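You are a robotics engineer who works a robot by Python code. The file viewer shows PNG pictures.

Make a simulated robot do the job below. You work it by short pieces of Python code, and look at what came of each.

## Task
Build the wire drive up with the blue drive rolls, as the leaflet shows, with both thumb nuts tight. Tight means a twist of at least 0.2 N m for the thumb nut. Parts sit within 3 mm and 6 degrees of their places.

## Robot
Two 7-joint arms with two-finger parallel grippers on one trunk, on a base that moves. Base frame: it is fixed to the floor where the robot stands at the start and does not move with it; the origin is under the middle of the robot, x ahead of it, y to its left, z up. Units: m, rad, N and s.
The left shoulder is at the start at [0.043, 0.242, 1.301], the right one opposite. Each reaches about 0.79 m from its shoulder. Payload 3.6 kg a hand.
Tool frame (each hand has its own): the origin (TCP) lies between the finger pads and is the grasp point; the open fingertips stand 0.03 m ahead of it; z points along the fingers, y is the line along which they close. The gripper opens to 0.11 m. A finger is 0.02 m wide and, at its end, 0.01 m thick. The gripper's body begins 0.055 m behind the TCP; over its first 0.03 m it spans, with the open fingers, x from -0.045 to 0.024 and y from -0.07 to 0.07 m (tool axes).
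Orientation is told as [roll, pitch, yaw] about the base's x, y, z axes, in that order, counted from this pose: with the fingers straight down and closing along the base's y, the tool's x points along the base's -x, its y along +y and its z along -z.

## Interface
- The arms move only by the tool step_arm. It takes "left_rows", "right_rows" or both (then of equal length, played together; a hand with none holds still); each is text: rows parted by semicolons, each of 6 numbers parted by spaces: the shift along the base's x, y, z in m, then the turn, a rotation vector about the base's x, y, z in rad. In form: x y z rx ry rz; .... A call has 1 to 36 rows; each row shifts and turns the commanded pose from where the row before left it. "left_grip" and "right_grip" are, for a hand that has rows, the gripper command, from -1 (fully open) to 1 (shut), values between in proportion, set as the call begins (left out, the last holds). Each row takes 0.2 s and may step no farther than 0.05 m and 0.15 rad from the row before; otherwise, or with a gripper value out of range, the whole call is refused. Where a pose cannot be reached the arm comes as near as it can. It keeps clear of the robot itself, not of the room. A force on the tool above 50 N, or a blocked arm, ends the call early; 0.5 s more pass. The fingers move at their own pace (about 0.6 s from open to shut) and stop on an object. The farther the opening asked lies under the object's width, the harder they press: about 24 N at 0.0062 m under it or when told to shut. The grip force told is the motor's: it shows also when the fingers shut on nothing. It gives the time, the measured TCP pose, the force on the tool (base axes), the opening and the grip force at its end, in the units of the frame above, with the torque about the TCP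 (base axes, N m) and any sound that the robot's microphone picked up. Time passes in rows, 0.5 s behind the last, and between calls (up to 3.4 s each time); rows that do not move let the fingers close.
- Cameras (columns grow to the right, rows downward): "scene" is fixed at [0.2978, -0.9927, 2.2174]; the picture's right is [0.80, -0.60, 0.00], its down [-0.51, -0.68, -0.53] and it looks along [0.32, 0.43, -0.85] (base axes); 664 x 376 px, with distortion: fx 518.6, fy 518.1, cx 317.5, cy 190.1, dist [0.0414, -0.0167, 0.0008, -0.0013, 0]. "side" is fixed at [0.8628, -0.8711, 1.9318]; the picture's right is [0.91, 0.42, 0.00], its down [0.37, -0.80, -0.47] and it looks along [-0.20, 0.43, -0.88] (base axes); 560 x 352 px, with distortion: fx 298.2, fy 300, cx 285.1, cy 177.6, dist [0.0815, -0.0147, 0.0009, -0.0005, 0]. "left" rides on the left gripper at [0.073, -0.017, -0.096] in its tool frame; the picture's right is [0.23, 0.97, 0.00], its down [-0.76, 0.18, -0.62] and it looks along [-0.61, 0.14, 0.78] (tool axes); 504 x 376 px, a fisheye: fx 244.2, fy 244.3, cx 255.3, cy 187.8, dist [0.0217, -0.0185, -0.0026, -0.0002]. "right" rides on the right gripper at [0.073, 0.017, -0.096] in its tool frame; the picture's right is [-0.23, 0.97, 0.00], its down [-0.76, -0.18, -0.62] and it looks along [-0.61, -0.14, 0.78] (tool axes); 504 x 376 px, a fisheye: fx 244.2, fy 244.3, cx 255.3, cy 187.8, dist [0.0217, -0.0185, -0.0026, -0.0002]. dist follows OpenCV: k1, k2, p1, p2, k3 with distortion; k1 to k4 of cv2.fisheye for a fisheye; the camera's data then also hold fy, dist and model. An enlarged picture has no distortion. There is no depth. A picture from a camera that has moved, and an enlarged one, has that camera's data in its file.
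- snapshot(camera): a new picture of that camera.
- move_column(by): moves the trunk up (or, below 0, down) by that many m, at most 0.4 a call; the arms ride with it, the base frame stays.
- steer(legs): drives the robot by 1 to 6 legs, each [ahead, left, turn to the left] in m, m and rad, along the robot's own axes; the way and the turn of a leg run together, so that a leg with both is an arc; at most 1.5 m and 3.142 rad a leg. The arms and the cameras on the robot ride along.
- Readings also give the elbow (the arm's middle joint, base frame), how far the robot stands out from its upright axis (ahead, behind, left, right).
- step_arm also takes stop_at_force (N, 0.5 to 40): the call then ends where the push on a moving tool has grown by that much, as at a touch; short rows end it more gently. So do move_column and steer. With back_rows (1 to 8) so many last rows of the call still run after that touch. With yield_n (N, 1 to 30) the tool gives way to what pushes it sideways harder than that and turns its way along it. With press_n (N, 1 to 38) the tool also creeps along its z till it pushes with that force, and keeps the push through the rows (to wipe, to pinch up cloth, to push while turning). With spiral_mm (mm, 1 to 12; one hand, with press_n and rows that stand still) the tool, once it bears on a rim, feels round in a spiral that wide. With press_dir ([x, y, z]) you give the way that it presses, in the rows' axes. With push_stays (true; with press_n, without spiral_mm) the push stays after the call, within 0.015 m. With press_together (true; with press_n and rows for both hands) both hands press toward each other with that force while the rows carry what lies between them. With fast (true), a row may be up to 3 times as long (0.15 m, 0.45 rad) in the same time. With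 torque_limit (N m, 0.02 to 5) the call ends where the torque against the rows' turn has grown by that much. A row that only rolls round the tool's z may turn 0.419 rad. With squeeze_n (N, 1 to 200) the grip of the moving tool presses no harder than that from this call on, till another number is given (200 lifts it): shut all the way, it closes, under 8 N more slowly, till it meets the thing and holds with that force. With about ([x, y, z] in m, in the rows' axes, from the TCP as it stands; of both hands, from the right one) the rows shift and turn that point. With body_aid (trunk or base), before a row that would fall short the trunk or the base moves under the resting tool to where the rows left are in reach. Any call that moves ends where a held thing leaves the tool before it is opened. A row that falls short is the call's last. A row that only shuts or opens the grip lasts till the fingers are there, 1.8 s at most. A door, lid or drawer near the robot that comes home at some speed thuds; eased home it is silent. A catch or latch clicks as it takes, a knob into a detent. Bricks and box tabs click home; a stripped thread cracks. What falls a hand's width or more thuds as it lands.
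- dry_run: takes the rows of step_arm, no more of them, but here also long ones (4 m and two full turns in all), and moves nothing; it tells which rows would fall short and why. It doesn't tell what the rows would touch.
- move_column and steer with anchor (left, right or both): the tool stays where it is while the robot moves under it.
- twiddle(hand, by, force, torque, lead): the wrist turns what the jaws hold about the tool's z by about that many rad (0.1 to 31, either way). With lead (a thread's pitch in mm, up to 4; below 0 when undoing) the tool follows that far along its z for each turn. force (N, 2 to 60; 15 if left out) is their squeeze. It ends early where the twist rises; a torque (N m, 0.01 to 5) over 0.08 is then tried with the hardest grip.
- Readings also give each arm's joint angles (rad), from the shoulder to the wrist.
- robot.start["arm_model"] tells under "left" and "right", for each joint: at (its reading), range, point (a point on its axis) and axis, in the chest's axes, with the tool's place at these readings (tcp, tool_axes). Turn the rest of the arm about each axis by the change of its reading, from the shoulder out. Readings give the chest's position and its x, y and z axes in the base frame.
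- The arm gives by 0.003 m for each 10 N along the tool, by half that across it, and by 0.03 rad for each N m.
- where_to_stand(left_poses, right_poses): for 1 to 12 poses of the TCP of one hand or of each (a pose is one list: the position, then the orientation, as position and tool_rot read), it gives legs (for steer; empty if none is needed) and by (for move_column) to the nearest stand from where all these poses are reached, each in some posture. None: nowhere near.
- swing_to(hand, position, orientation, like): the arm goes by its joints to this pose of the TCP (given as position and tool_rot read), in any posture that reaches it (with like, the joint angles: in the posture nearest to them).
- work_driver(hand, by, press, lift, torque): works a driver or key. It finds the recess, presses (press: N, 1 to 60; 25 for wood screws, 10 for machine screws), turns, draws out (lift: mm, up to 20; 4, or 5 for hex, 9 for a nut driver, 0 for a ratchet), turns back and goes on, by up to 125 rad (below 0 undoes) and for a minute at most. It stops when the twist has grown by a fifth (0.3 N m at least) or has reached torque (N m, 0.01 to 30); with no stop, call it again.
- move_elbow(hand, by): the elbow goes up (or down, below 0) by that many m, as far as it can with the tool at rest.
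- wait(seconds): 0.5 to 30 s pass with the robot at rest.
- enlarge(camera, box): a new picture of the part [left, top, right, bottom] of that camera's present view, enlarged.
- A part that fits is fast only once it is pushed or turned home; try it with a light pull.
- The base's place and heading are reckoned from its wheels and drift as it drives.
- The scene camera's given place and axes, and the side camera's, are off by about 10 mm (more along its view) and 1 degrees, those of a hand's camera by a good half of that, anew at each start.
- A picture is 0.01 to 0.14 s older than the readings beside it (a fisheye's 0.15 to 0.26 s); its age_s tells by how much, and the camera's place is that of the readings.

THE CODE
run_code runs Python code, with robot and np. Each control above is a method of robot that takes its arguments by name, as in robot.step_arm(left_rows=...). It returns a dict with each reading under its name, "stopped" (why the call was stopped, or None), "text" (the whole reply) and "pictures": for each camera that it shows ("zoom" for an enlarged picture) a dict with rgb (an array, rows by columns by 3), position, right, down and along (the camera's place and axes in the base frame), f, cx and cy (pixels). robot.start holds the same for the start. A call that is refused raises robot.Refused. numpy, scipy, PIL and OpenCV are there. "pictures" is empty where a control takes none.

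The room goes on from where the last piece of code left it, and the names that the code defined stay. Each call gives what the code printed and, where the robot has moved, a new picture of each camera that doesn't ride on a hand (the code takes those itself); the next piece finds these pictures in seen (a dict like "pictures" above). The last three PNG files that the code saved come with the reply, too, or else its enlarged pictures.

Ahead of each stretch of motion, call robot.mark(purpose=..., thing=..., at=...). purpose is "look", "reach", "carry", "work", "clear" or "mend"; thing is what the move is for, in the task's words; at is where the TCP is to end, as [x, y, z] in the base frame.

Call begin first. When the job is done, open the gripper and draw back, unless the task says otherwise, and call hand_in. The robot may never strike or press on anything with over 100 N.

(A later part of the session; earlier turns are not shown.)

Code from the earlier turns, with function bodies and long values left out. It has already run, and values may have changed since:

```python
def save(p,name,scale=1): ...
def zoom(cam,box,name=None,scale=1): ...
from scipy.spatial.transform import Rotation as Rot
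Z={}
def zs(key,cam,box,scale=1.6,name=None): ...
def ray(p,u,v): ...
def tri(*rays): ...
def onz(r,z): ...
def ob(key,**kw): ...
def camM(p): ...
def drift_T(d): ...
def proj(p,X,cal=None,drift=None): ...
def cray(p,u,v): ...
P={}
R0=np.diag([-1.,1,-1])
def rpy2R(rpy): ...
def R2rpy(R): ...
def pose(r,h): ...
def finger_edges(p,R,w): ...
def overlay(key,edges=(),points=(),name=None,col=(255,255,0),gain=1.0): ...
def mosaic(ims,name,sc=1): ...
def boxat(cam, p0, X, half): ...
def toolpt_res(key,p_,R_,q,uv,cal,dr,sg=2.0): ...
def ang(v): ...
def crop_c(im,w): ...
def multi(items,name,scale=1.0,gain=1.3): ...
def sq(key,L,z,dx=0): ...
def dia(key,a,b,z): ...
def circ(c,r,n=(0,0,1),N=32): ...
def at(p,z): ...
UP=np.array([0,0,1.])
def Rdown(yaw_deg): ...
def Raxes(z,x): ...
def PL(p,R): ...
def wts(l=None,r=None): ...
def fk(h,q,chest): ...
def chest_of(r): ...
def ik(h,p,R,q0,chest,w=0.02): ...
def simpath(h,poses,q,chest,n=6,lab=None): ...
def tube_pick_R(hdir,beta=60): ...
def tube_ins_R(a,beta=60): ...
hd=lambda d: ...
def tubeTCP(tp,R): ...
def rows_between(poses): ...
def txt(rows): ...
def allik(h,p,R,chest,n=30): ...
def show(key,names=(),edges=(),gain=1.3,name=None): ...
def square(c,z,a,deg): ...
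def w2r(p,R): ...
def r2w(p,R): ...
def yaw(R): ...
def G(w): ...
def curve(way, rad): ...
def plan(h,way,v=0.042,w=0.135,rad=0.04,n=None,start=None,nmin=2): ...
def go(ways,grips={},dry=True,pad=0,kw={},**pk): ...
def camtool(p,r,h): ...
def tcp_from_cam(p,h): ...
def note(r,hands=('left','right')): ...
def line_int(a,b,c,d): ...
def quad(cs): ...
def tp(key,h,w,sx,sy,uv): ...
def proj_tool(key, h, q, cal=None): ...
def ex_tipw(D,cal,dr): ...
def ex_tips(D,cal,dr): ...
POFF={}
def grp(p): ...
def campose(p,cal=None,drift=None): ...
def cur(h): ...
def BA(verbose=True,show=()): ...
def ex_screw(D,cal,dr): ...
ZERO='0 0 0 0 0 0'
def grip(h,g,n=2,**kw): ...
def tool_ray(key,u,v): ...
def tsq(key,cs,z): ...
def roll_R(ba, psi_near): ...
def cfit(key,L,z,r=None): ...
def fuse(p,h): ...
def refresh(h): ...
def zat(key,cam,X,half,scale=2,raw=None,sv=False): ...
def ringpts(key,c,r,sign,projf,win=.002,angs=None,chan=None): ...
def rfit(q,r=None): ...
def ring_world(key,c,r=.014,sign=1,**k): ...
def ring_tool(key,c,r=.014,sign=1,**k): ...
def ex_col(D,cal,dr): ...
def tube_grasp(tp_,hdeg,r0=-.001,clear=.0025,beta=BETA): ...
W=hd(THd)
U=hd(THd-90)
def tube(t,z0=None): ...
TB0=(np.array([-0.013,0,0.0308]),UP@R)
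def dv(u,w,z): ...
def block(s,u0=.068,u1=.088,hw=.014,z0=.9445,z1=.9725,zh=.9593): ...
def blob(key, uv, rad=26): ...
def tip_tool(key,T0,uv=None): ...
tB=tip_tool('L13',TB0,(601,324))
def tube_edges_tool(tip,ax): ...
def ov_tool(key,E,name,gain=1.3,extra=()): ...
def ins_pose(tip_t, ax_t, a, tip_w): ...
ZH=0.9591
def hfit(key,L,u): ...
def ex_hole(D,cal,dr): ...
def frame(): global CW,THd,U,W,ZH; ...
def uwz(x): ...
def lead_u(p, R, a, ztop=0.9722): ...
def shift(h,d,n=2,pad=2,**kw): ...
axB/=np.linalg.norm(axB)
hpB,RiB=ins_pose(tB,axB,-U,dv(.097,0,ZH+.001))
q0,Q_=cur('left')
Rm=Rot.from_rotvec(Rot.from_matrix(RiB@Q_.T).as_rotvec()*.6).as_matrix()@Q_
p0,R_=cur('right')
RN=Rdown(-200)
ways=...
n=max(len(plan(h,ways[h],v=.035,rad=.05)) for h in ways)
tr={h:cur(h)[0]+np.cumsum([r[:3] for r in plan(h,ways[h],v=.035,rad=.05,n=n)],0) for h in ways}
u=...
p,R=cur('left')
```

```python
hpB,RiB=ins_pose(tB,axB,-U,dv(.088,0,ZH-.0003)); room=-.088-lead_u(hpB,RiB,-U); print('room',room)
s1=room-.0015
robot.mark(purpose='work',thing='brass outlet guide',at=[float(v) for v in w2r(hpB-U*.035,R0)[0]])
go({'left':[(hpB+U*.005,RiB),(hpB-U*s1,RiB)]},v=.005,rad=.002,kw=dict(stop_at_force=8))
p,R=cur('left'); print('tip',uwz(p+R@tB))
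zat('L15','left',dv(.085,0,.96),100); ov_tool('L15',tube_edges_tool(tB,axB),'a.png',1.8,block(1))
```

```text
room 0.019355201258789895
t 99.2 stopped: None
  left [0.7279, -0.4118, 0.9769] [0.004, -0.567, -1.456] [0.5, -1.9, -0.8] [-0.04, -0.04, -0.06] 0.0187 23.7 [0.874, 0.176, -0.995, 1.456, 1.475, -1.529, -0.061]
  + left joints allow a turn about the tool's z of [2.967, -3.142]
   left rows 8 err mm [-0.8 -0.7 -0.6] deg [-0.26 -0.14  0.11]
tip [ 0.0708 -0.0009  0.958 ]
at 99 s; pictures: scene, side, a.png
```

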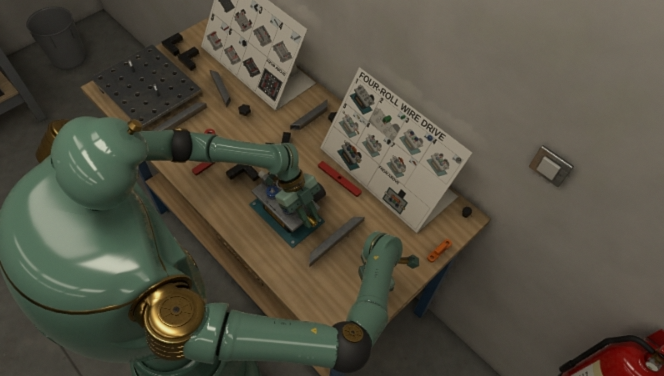

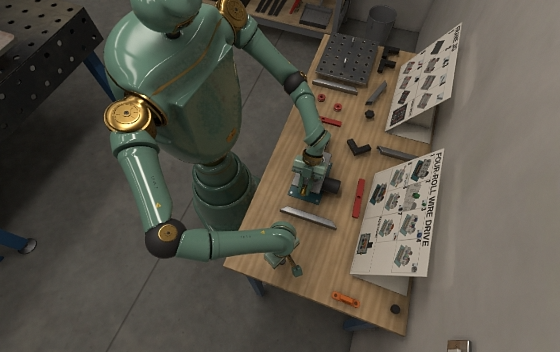

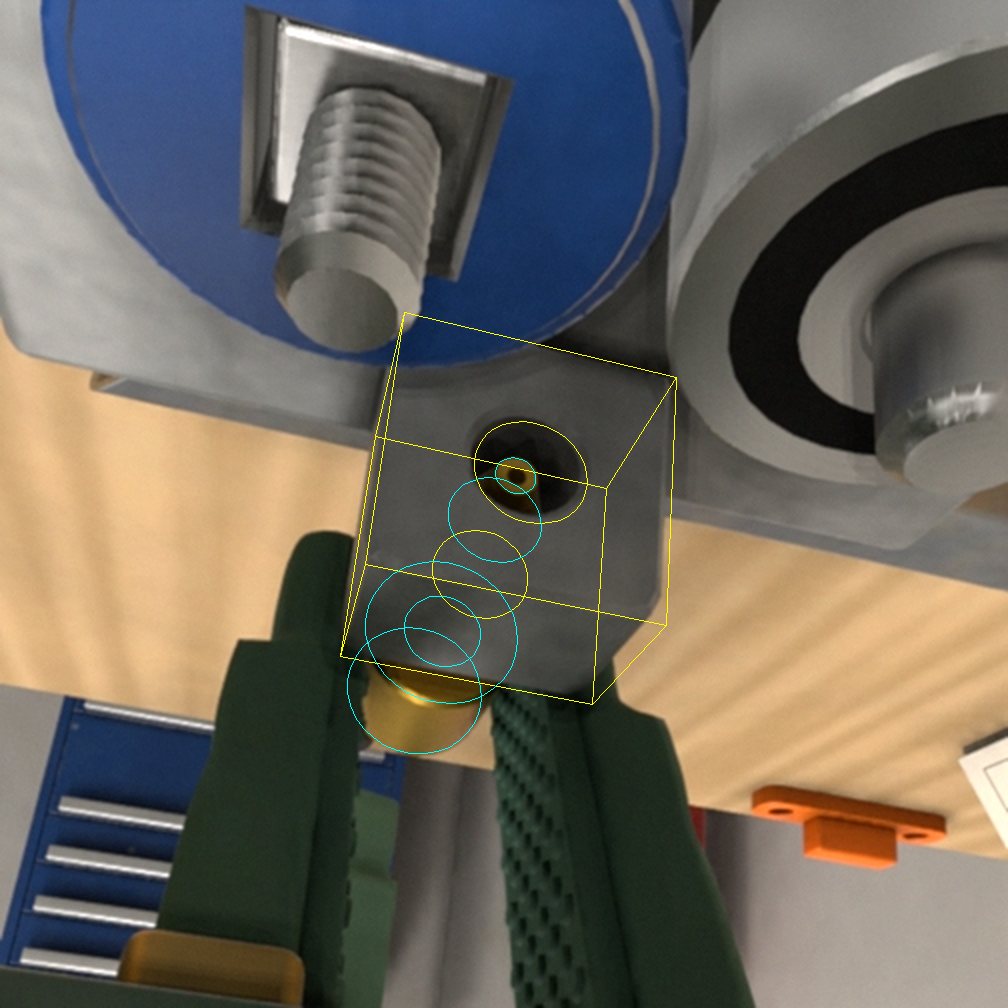

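```python
ob('L15',holeOUTin=(526,467),shaftOUT=(341,309)); BA(0); frame(); print(POFF[grp(Z['L15'])])
p,R=cur('left'); tu=uwz(p+R@tB); print(tu); us=tu[0]+.034
assert abs(tu[1])<.0015 and abs(tu[2]-ZH)<.0015
st=cur('left'); grip('left',G(.028),1)
Rv=tube_ins_R(-U,80); pv=dv(us+.0109,0,ZH+.020)
go({'left':[(pv,Rv)]},v=.01,w=.13,start=st)
zat('L16','left',dv(.1,0,.96),70); show('L16',[],block(1)+circ(dv(us,0,ZH),.01,U)+circ(dv(us+.02,0,ZH),.01,U),gain=1.6)
print(uwz(cur('left')[0]),us)
```

```text
[ 0.0006 -0.0002 -0.    ]
[ 0.0711 -0.0002  0.958 ]
t 99.7 stopped: None
  left [0.7284, -0.4115, 0.9778] [0.004, -0.567, -1.456] [0.2, -0.5, 0.6] [0.02, -0.02, -0.03] 0.0278 0.1 [0.874, 0.178, -0.995, 1.457, 1.477, -1.531, -0.059]
  + left_mean force [0.5, -0.88, -0.6]
  + right_mean force [0.33, -0.12, -0.24]
  + left joints allow a turn about the tool's z of [2.967, -3.142]
t 101.2 stopped: None
  left [0.731, -0.4277, 0.9795] [0.003, -0.175, -1.46] [0.1, 0.8, -0.3] [-0.04, 0.01, 0.01] 0.0278 0.1 [1.077, -0.023, -1.175, 1.213, 1.559, -1.868, 0.216]
  + left joints allow a turn about the tool's z of [3.142, -2.793]
   left rows 5 err mm [-0.2  2.2  0.6] deg [ 0.08 -0.28  0.02]
L16 {}
[0.1139 0.     0.9797] 0.10513211898819178
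at 101 s; pictures: scene, side, L16.png
```

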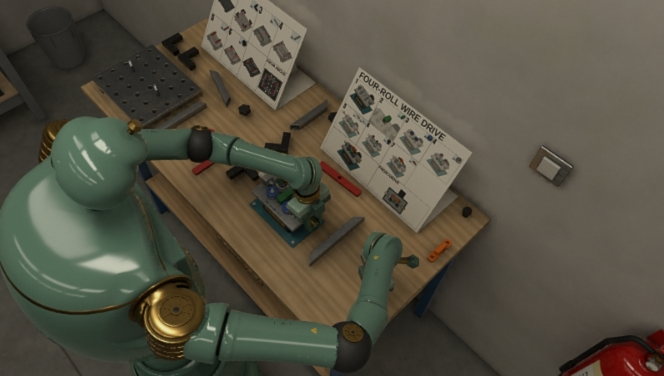

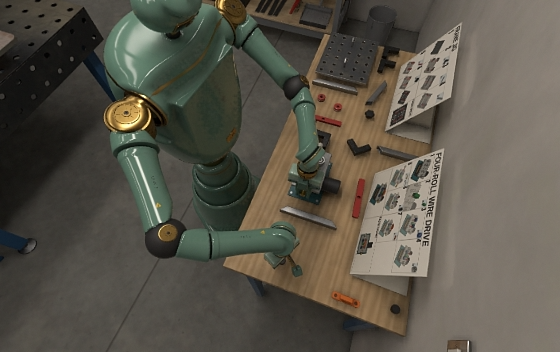

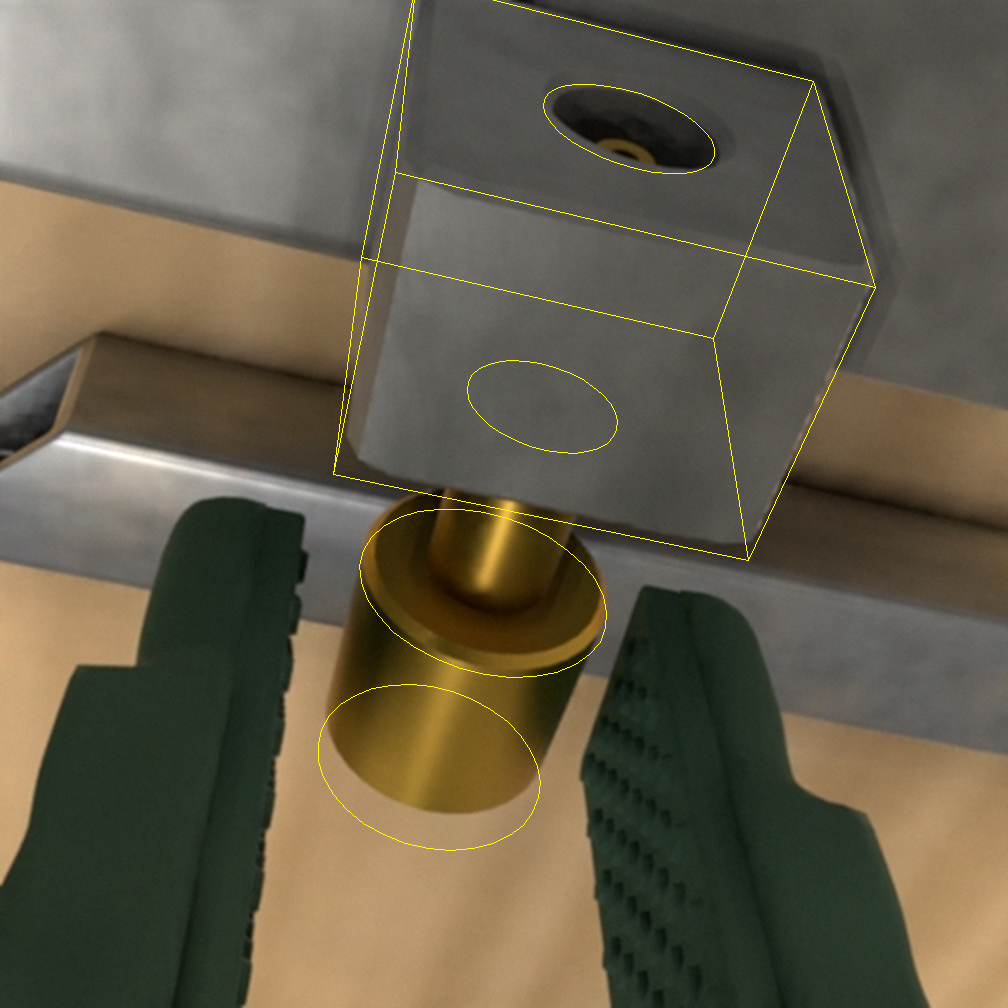

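```python
p,R=cur('left')
go({'left':[(p+U*.002+W*.0003,R)]},n=1,dry=False)
grip('left',1,1)
p,R=cur('left'); print(uwz(p))
piv=dv(.086,0,ZH); Rr_=Rot.from_rotvec(-W*.03).as_matrix(); p1=piv+Rr_@(p-piv); R1=Rr_@R
go({'left':[(p1-U*.001,R1),(p1-U*.025,R1)]},v=.004,w=.04,rad=.001,kw=dict(stop_at_force=17))
print(uwz(cur('left')[0]))
def showtube(k,h,s): zat(k,h,dv(s*.082,0,.96),80); show(k,[],block(s)+circ(dv(s*.088,0,ZH),.01,U)+circ(dv(s*.107,0,ZH),.01,U)+circ(dv(s*.054,0,ZH),.002,U),gain=1.6)
showtube('L17','left',1)
```

```text
t 101.7 stopped: None
  left [0.7319, -0.4295, 0.9793] [0.003, -0.175, -1.46] [0.2, 0.3, -0.2] [-0.05, -0.02, -0.02] 0.0278 0.1 [1.079, -0.028, -1.173, 1.206, 1.555, -1.866, 0.213]
  + left joints allow a turn about the tool's z of [3.142, -2.793]
   left rows 1 err mm [ 0.  -0.1 -0.9] deg [0.04 0.08 0.05]
t 102.3 stopped: None
  left [0.7324, -0.4296, 0.9797] [0.003, -0.175, -1.458] [-0.7, 0.8, 0.0] [0.05, 0.0, 0.01] 0.019 24.1 [1.08, -0.03, -1.173, 1.203, 1.557, -1.866, 0.211]
  + left_mean force [0.11, 0.01, 0.13]
  + right_mean force [0.16, 0.44, 0.13]
  + left joints allow a turn about the tool's z of [3.142, -2.793]
[0.1162 0.0008 0.9792]
t 104.4 stopped: None
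  left [0.7281, -0.4124, 0.9815] [0.005, -0.217, -1.462] [5.1, -15.4, 1.4] [-0.45, -0.09, -0.01] 0.019 23.6 [1.051, 0.061, -1.154, 1.323, 1.567, -1.852, 0.211]
  + left joints allow a turn about the tool's z of [3.142, -2.793]
   left rows 9 err mm [-0.7 -7.7  1.5] deg [-0.7  -0.19 -0.3 ]
[ 0.0981 -0.0008  0.9816]
L17 {}
at 104 s; pictures: scene, side, L17.png
```

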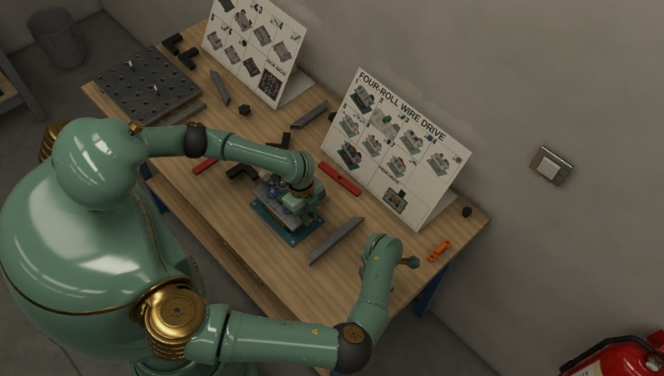

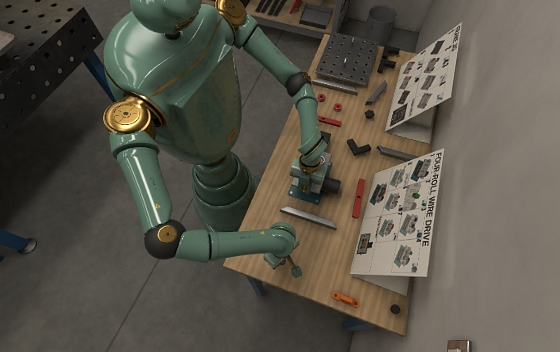

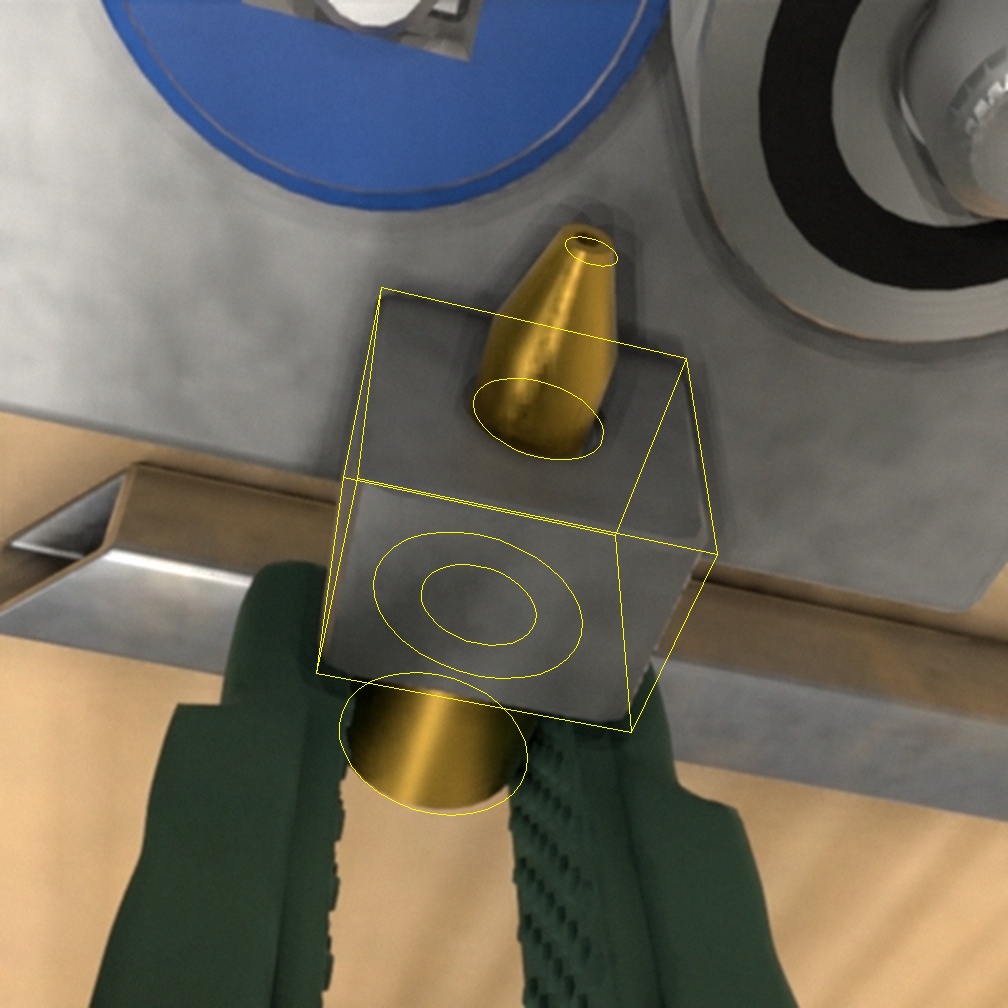

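```python
shift('left',U*.010,n=3)
showtube('L18','left',1)
```

```text
t 105.5 stopped: None
  left [0.7289, -0.4134, 0.981] [0.003, -0.198, -1.46] [1.2, 0.8, 4.2] [0.06, 0.05, -0.01] 0.019 24.1 [1.061, 0.037, -1.161, 1.288, 1.569, -1.864, 0.216]
  + left_mean force [-0.47, 1.22, 3.95]
  + right_mean force [0.1, 0.23, -0.21]
  + left joints allow a turn about the tool's z of [3.142, -2.793]
  uwz [ 0.0994 -0.0005  0.9816]
L18 {}
at 106 s; pictures: scene, side, L18.png
```

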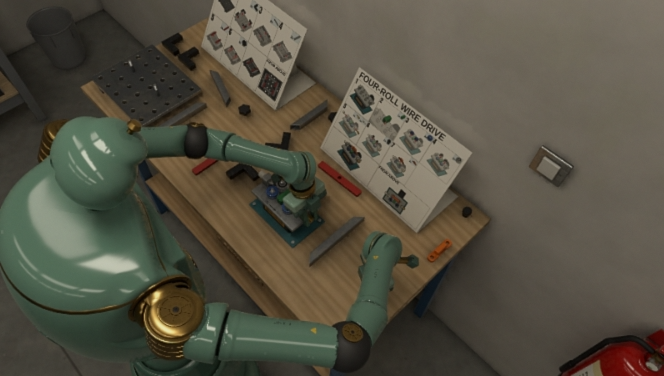

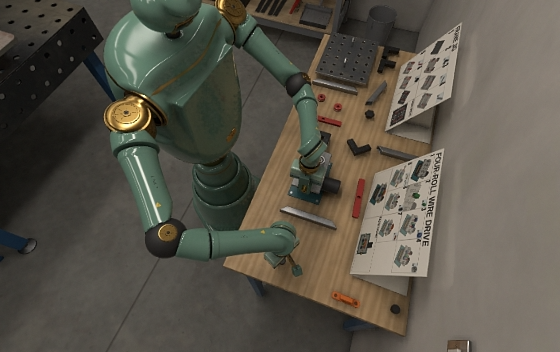

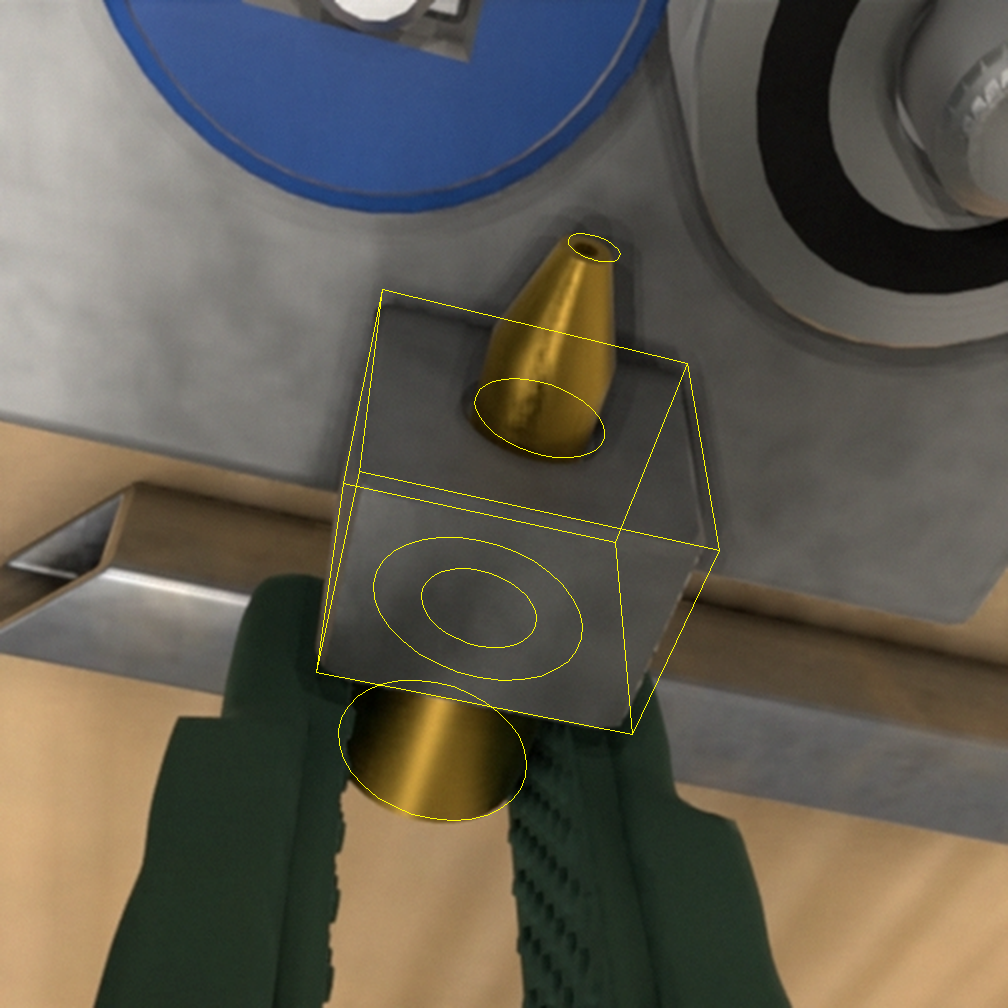

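```python
shift('left',U*.0025+UP*.0008,n=1)
showtube('L19','left',1)
```

```text
t 106.2 stopped: None
  left [0.728, -0.4156, 0.9819] [0.003, -0.2, -1.46] [0.2, 0.3, 0.6] [0.03, 0.01, -0.01] 0.019 24.0 [1.063, 0.028, -1.161, 1.278, 1.567, -1.861, 0.213]
  + left_mean force [-0.89, 0.22, 1.83]
  + right_mean force [-0.05, 0.01, -0.09]
  + left joints allow a turn about the tool's z of [3.142, -2.793]
  uwz [ 0.1023 -0.0004  0.9817]
L19 {}
at 106 s; pictures: scene, side, L19.png
```

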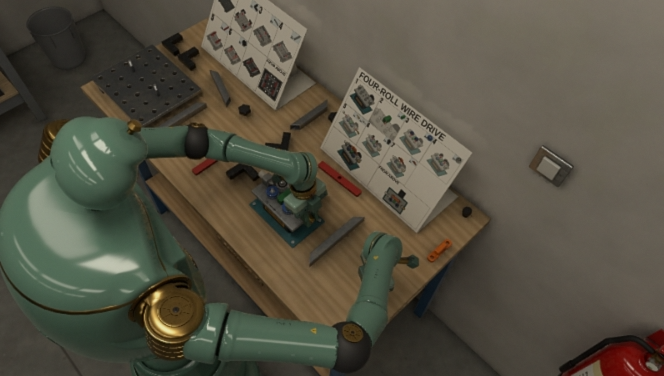

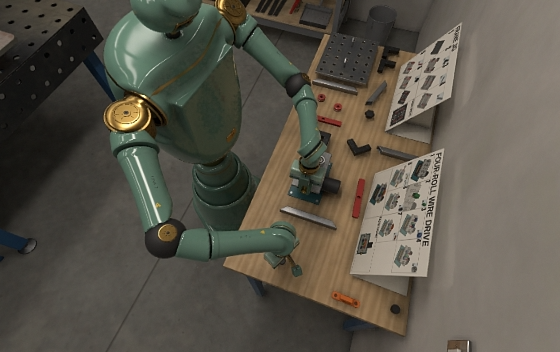

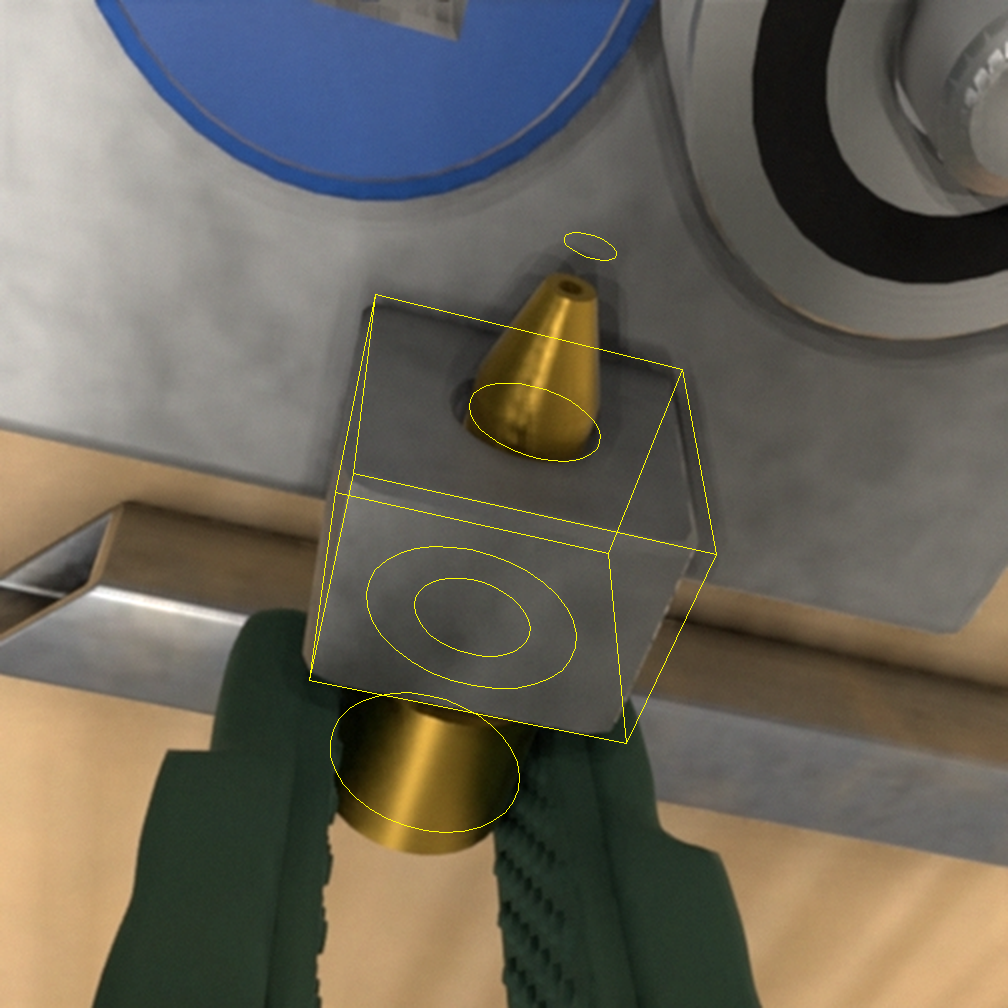

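```python
Ur=w2r(np.zeros(3),np.eye(3))[1]@U
r=note(robot.step_arm(left_rows='; '.join([ZERO]*8),press_n=28,press_dir=[float(v) for v in -Ur]),hands=['left']); print(uwz(cur('left')[0])); print(r['text'][-300:])
showtube('L20','left',1)
```

```text
t 108.0 stopped: None
  left [0.7284, -0.4099, 0.9819] [0.003, -0.223, -1.461] [8.0, -25.8, 0.3] [-0.42, -0.18, 0.07] 0.0185 24.2 [1.047, 0.073, -1.152, 1.337, 1.571, -1.847, 0.209]
  + left_mean force [6.16, -18.15, -0.07]
  + right_mean force [0.05, -0.16, -0.09]
  + left joints allow a turn about the tool's z of [3.142, -2.793]
[ 0.0961 -0.0003  0.9824]
t the tool's z of: [3.142, -2.793]
trunk travel left (down, up): [-0.416, 0.347]
robot x, y, heading: [0.2538, -0.3597, -0.003]
stands out: [0.595, 0.31, 0.306, 0.517]
chest position: [0.2807, -0.3648, 1.3036]
chest axes: [[0.9979, -0.0015, -0.0653], [0.0017, 1.0, 0.0033], [0.0653, -0.0035, 0.9979]]
L20 {}
at 108 s; pictures: scene, side, L20.png
```

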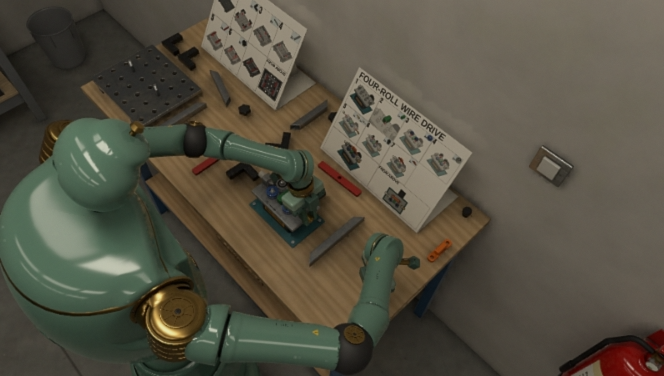

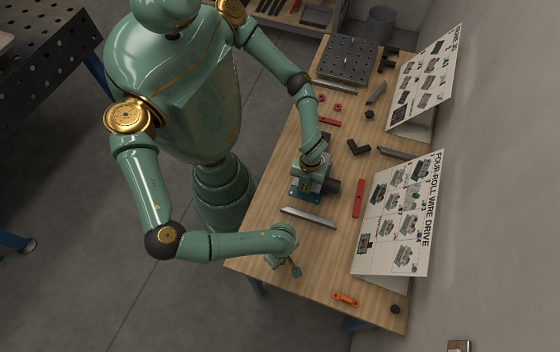

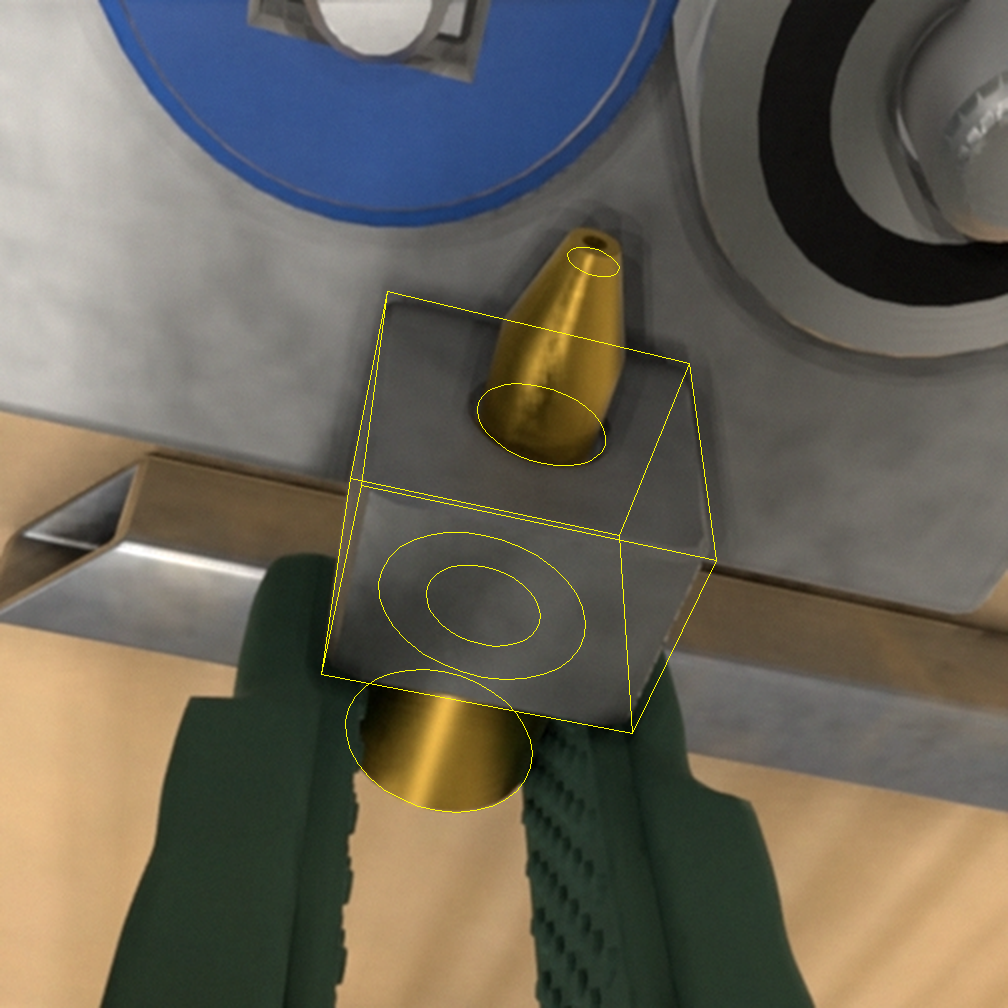

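```python
shift('left',U*.0155,n=4)
showtube('L21','left',1)
```

```text
t 109.3 stopped: None
  left [0.7282, -0.412, 0.9808] [0.003, -0.199, -1.459] [-1.1, 1.5, 4.0] [0.07, -0.01, -0.01] 0.0185 23.4 [1.061, 0.04, -1.162, 1.292, 1.573, -1.862, 0.215]
  + left_mean force [-0.86, 1.09, 3.88]
  + right_mean force [0.54, -0.13, -0.06]
  + left joints allow a turn about the tool's z of [3.142, -2.793]
  uwz [ 0.0987 -0.0002  0.9815]
L21 {}
at 109 s; pictures: scene, side, L21.png
```

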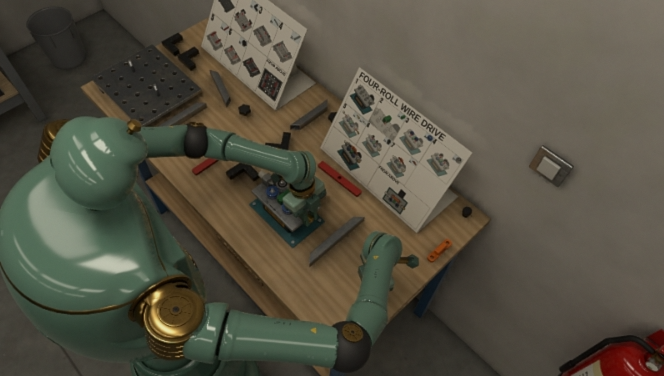

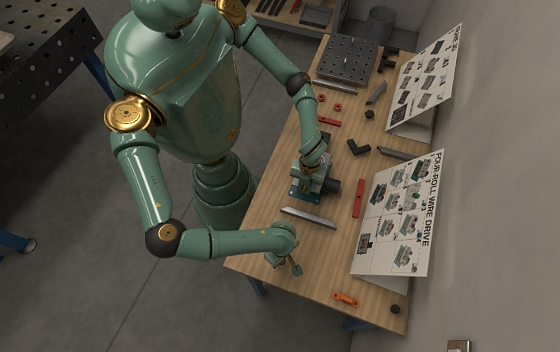

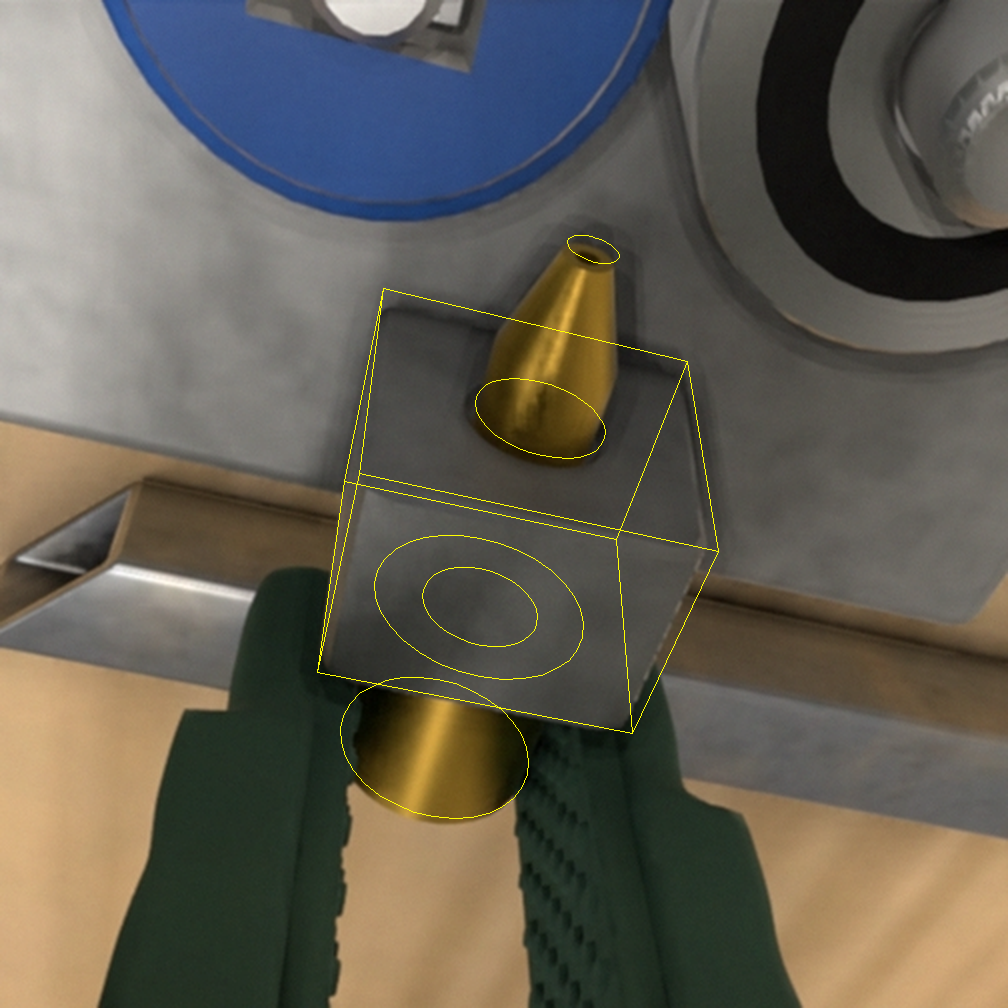

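```python
p,R=cur('left')
go({'left':[(p+U*.036+UP*.0005,R)]},v=.006,kw=dict(stop_at_force=5))
p,R=cur('left'); print(uwz(p))
zat('L22','left',dv(.095,0,.96),85); show('L22',[],block(1),gain=1.6)
zat('c4','side',dv(.105,0,.96),12,1.6); show('c4',[],block(1))
zat('c5','scene',dv(.105,0,.96),16,1.6); show('c5',[],block(1))
```

```text
t 111.4 stopped: None
  left [0.7333, -0.4484, 0.981] [0.003, -0.201, -1.459] [-0.4, -1.2, -0.9] [0.01, 0.01, 0.01] 0.0185 24.1 [1.089, -0.079, -1.166, 1.14, 1.536, -1.822, 0.176]
  + left joints allow a turn about the tool's z of [3.142, -2.793]
   left rows 9 err mm [ 1.2 -0.1  0.1] deg [-0.09  0.17 -0.06]
[0.1349 0.001  0.9821]
L22 {}
c4 {}
c5 {}
at 111 s; pictures: scene, side, L22.png, c4.png, c5.png
```

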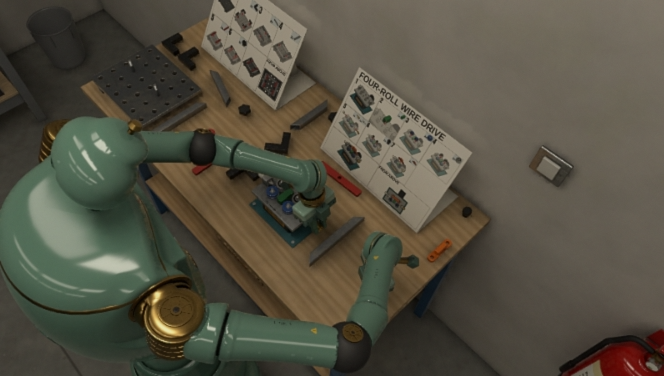

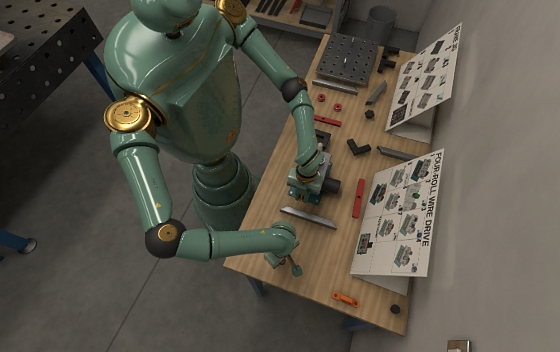

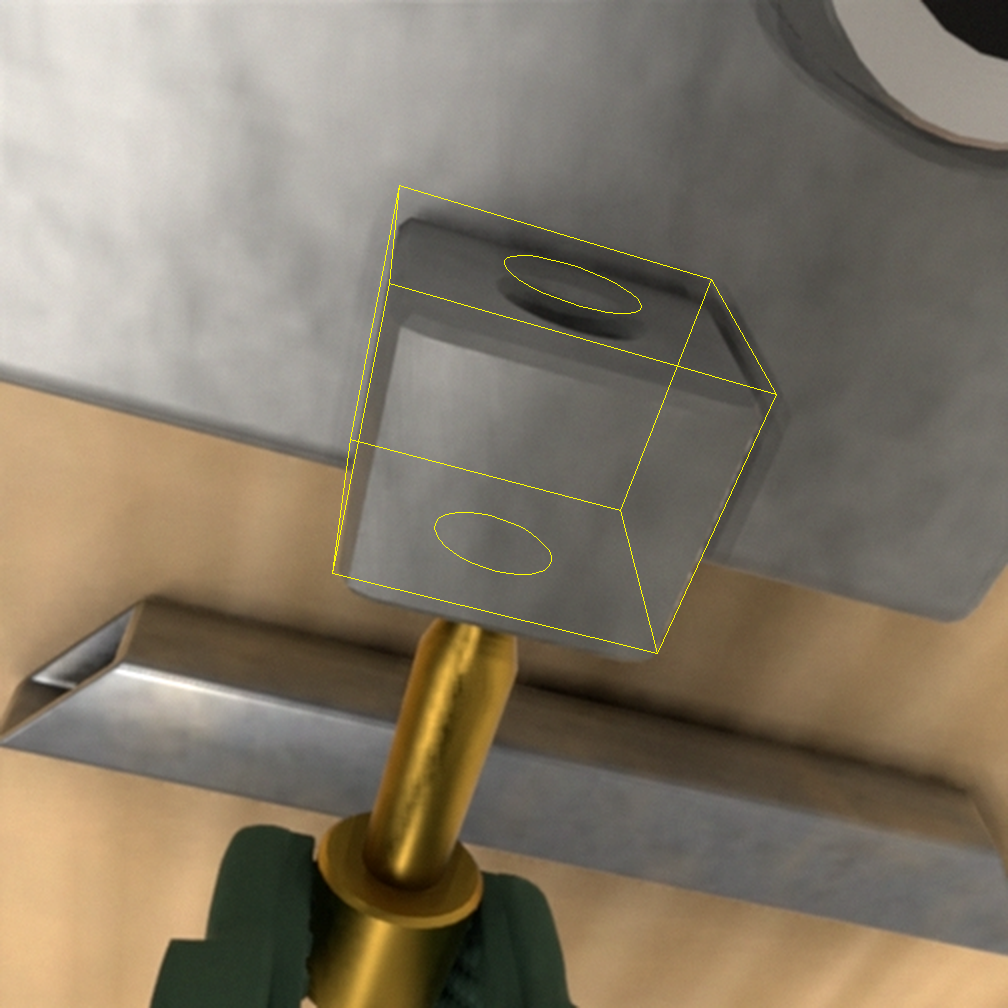

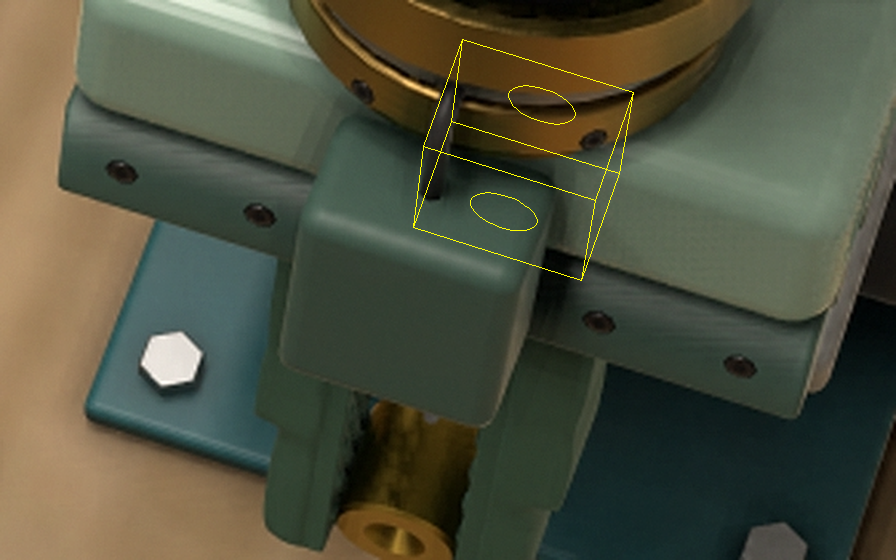

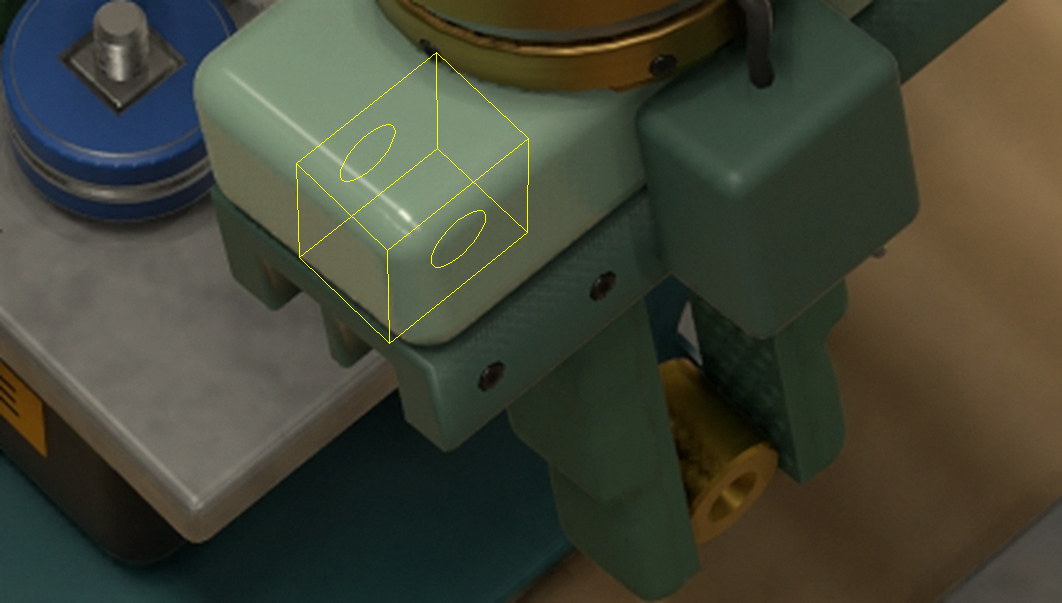

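```python
p,R=cur('left')
go({'left':[(p-U*.040+UP*.0002,R)]},v=.006,kw=dict(stop_at_force=10))
print(uwz(cur('left')[0]))
r=note(robot.step_arm(left_rows='; '.join([ZERO]*5),press_n=18,press_dir=[float(v) for v in -Ur]),hands=['left']); print(uwz(cur('left')[0]))
showtube('L23','left',1)
```

```text
t 113.6 stopped: None
  left [0.7293, -0.4111, 0.9821] [0.002, -0.206, -1.461] [0.4, -1.9, -0.2] [-0.07, -0.02, -0.02] 0.0185 23.8 [1.059, 0.052, -1.161, 1.309, 1.578, -1.861, 0.216]
  + left joints allow a turn about the tool's z of [3.142, -2.793]
   left rows 9 err mm [-1.1 -2.6 -0.1] deg [-0.16 -0.1  -0.1 ]
[ 0.0974 -0.0004  0.9822]
t 114.8 stopped: None
  left [0.7286, -0.4105, 0.9817] [0.004, -0.22, -1.461] [6.3, -18.8, -1.5] [-0.44, -0.13, 0.05] 0.0185 23.7 [1.051, 0.07, -1.155, 1.333, 1.574, -1.847, 0.209]
  + left_mean force [4.29, -13.46, -0.83]
  + right_mean force [0.04, -0.04, -0.05]
  + left joints allow a turn about the tool's z of [3.142, -2.793]
[ 0.096  -0.0002  0.9823]
L23 {}
at 115 s; pictures: scene, side, L23.png
```

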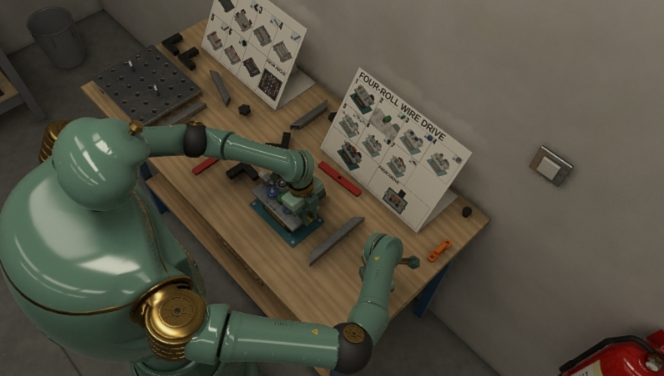

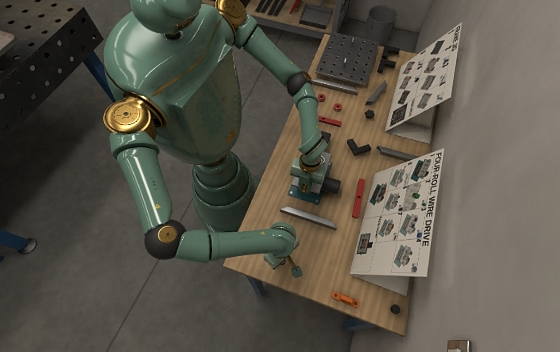

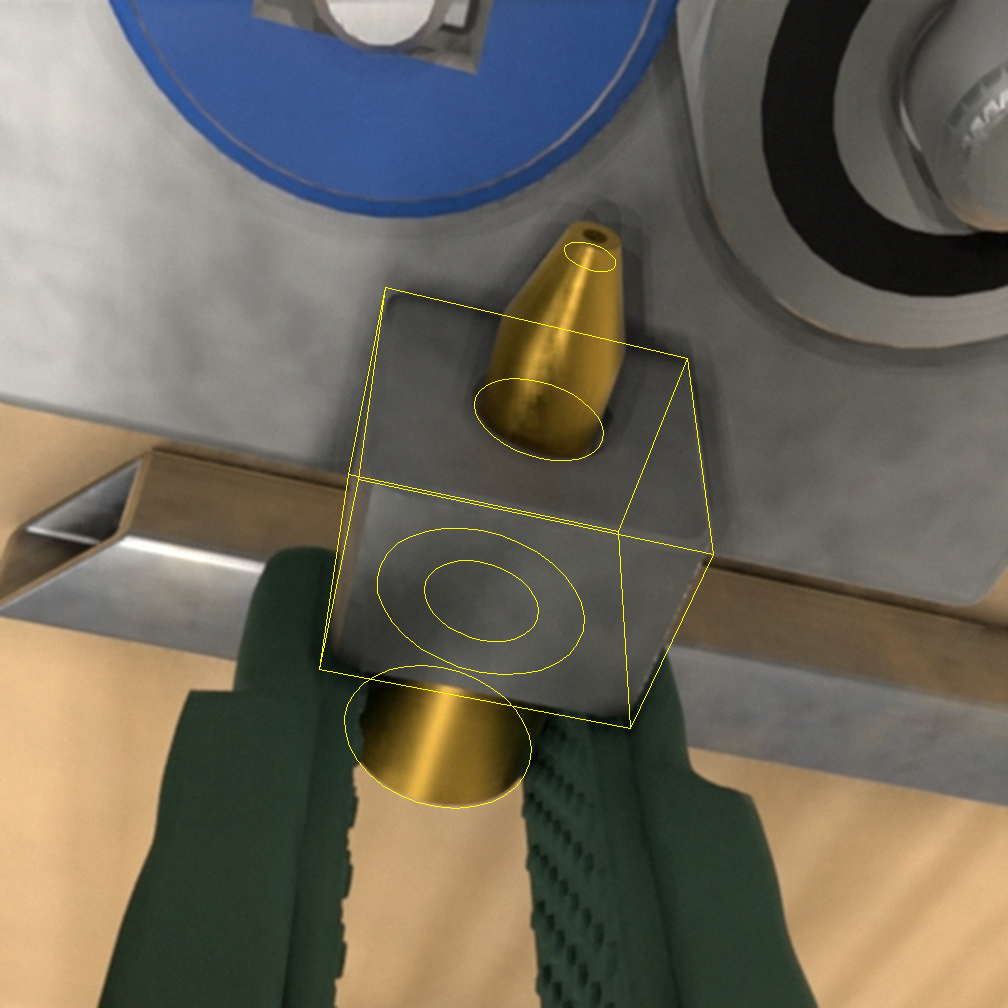

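```python
shift('left',U*.0135,n=4)
showtube('L24','left',1)
```

```text
t 116.1 stopped: None
  left [0.7301, -0.4166, 0.9809] [0.002, -0.199, -1.463] [-0.4, 0.4, -0.3] [-0.01, -0.01, -0.01] 0.0185 24.3 [1.068, 0.03, -1.166, 1.278, 1.574, -1.861, 0.213]
  + left_mean force [-0.08, 0.27, -1.19]
  + right_mean force [0.19, 0.04, -0.48]
  + left joints allow a turn about the tool's z of [3.142, -2.793]
  uwz [0.1027 0.0003 0.9813]
L24 {}
at 116 s; pictures: scene, side, L24.png
```

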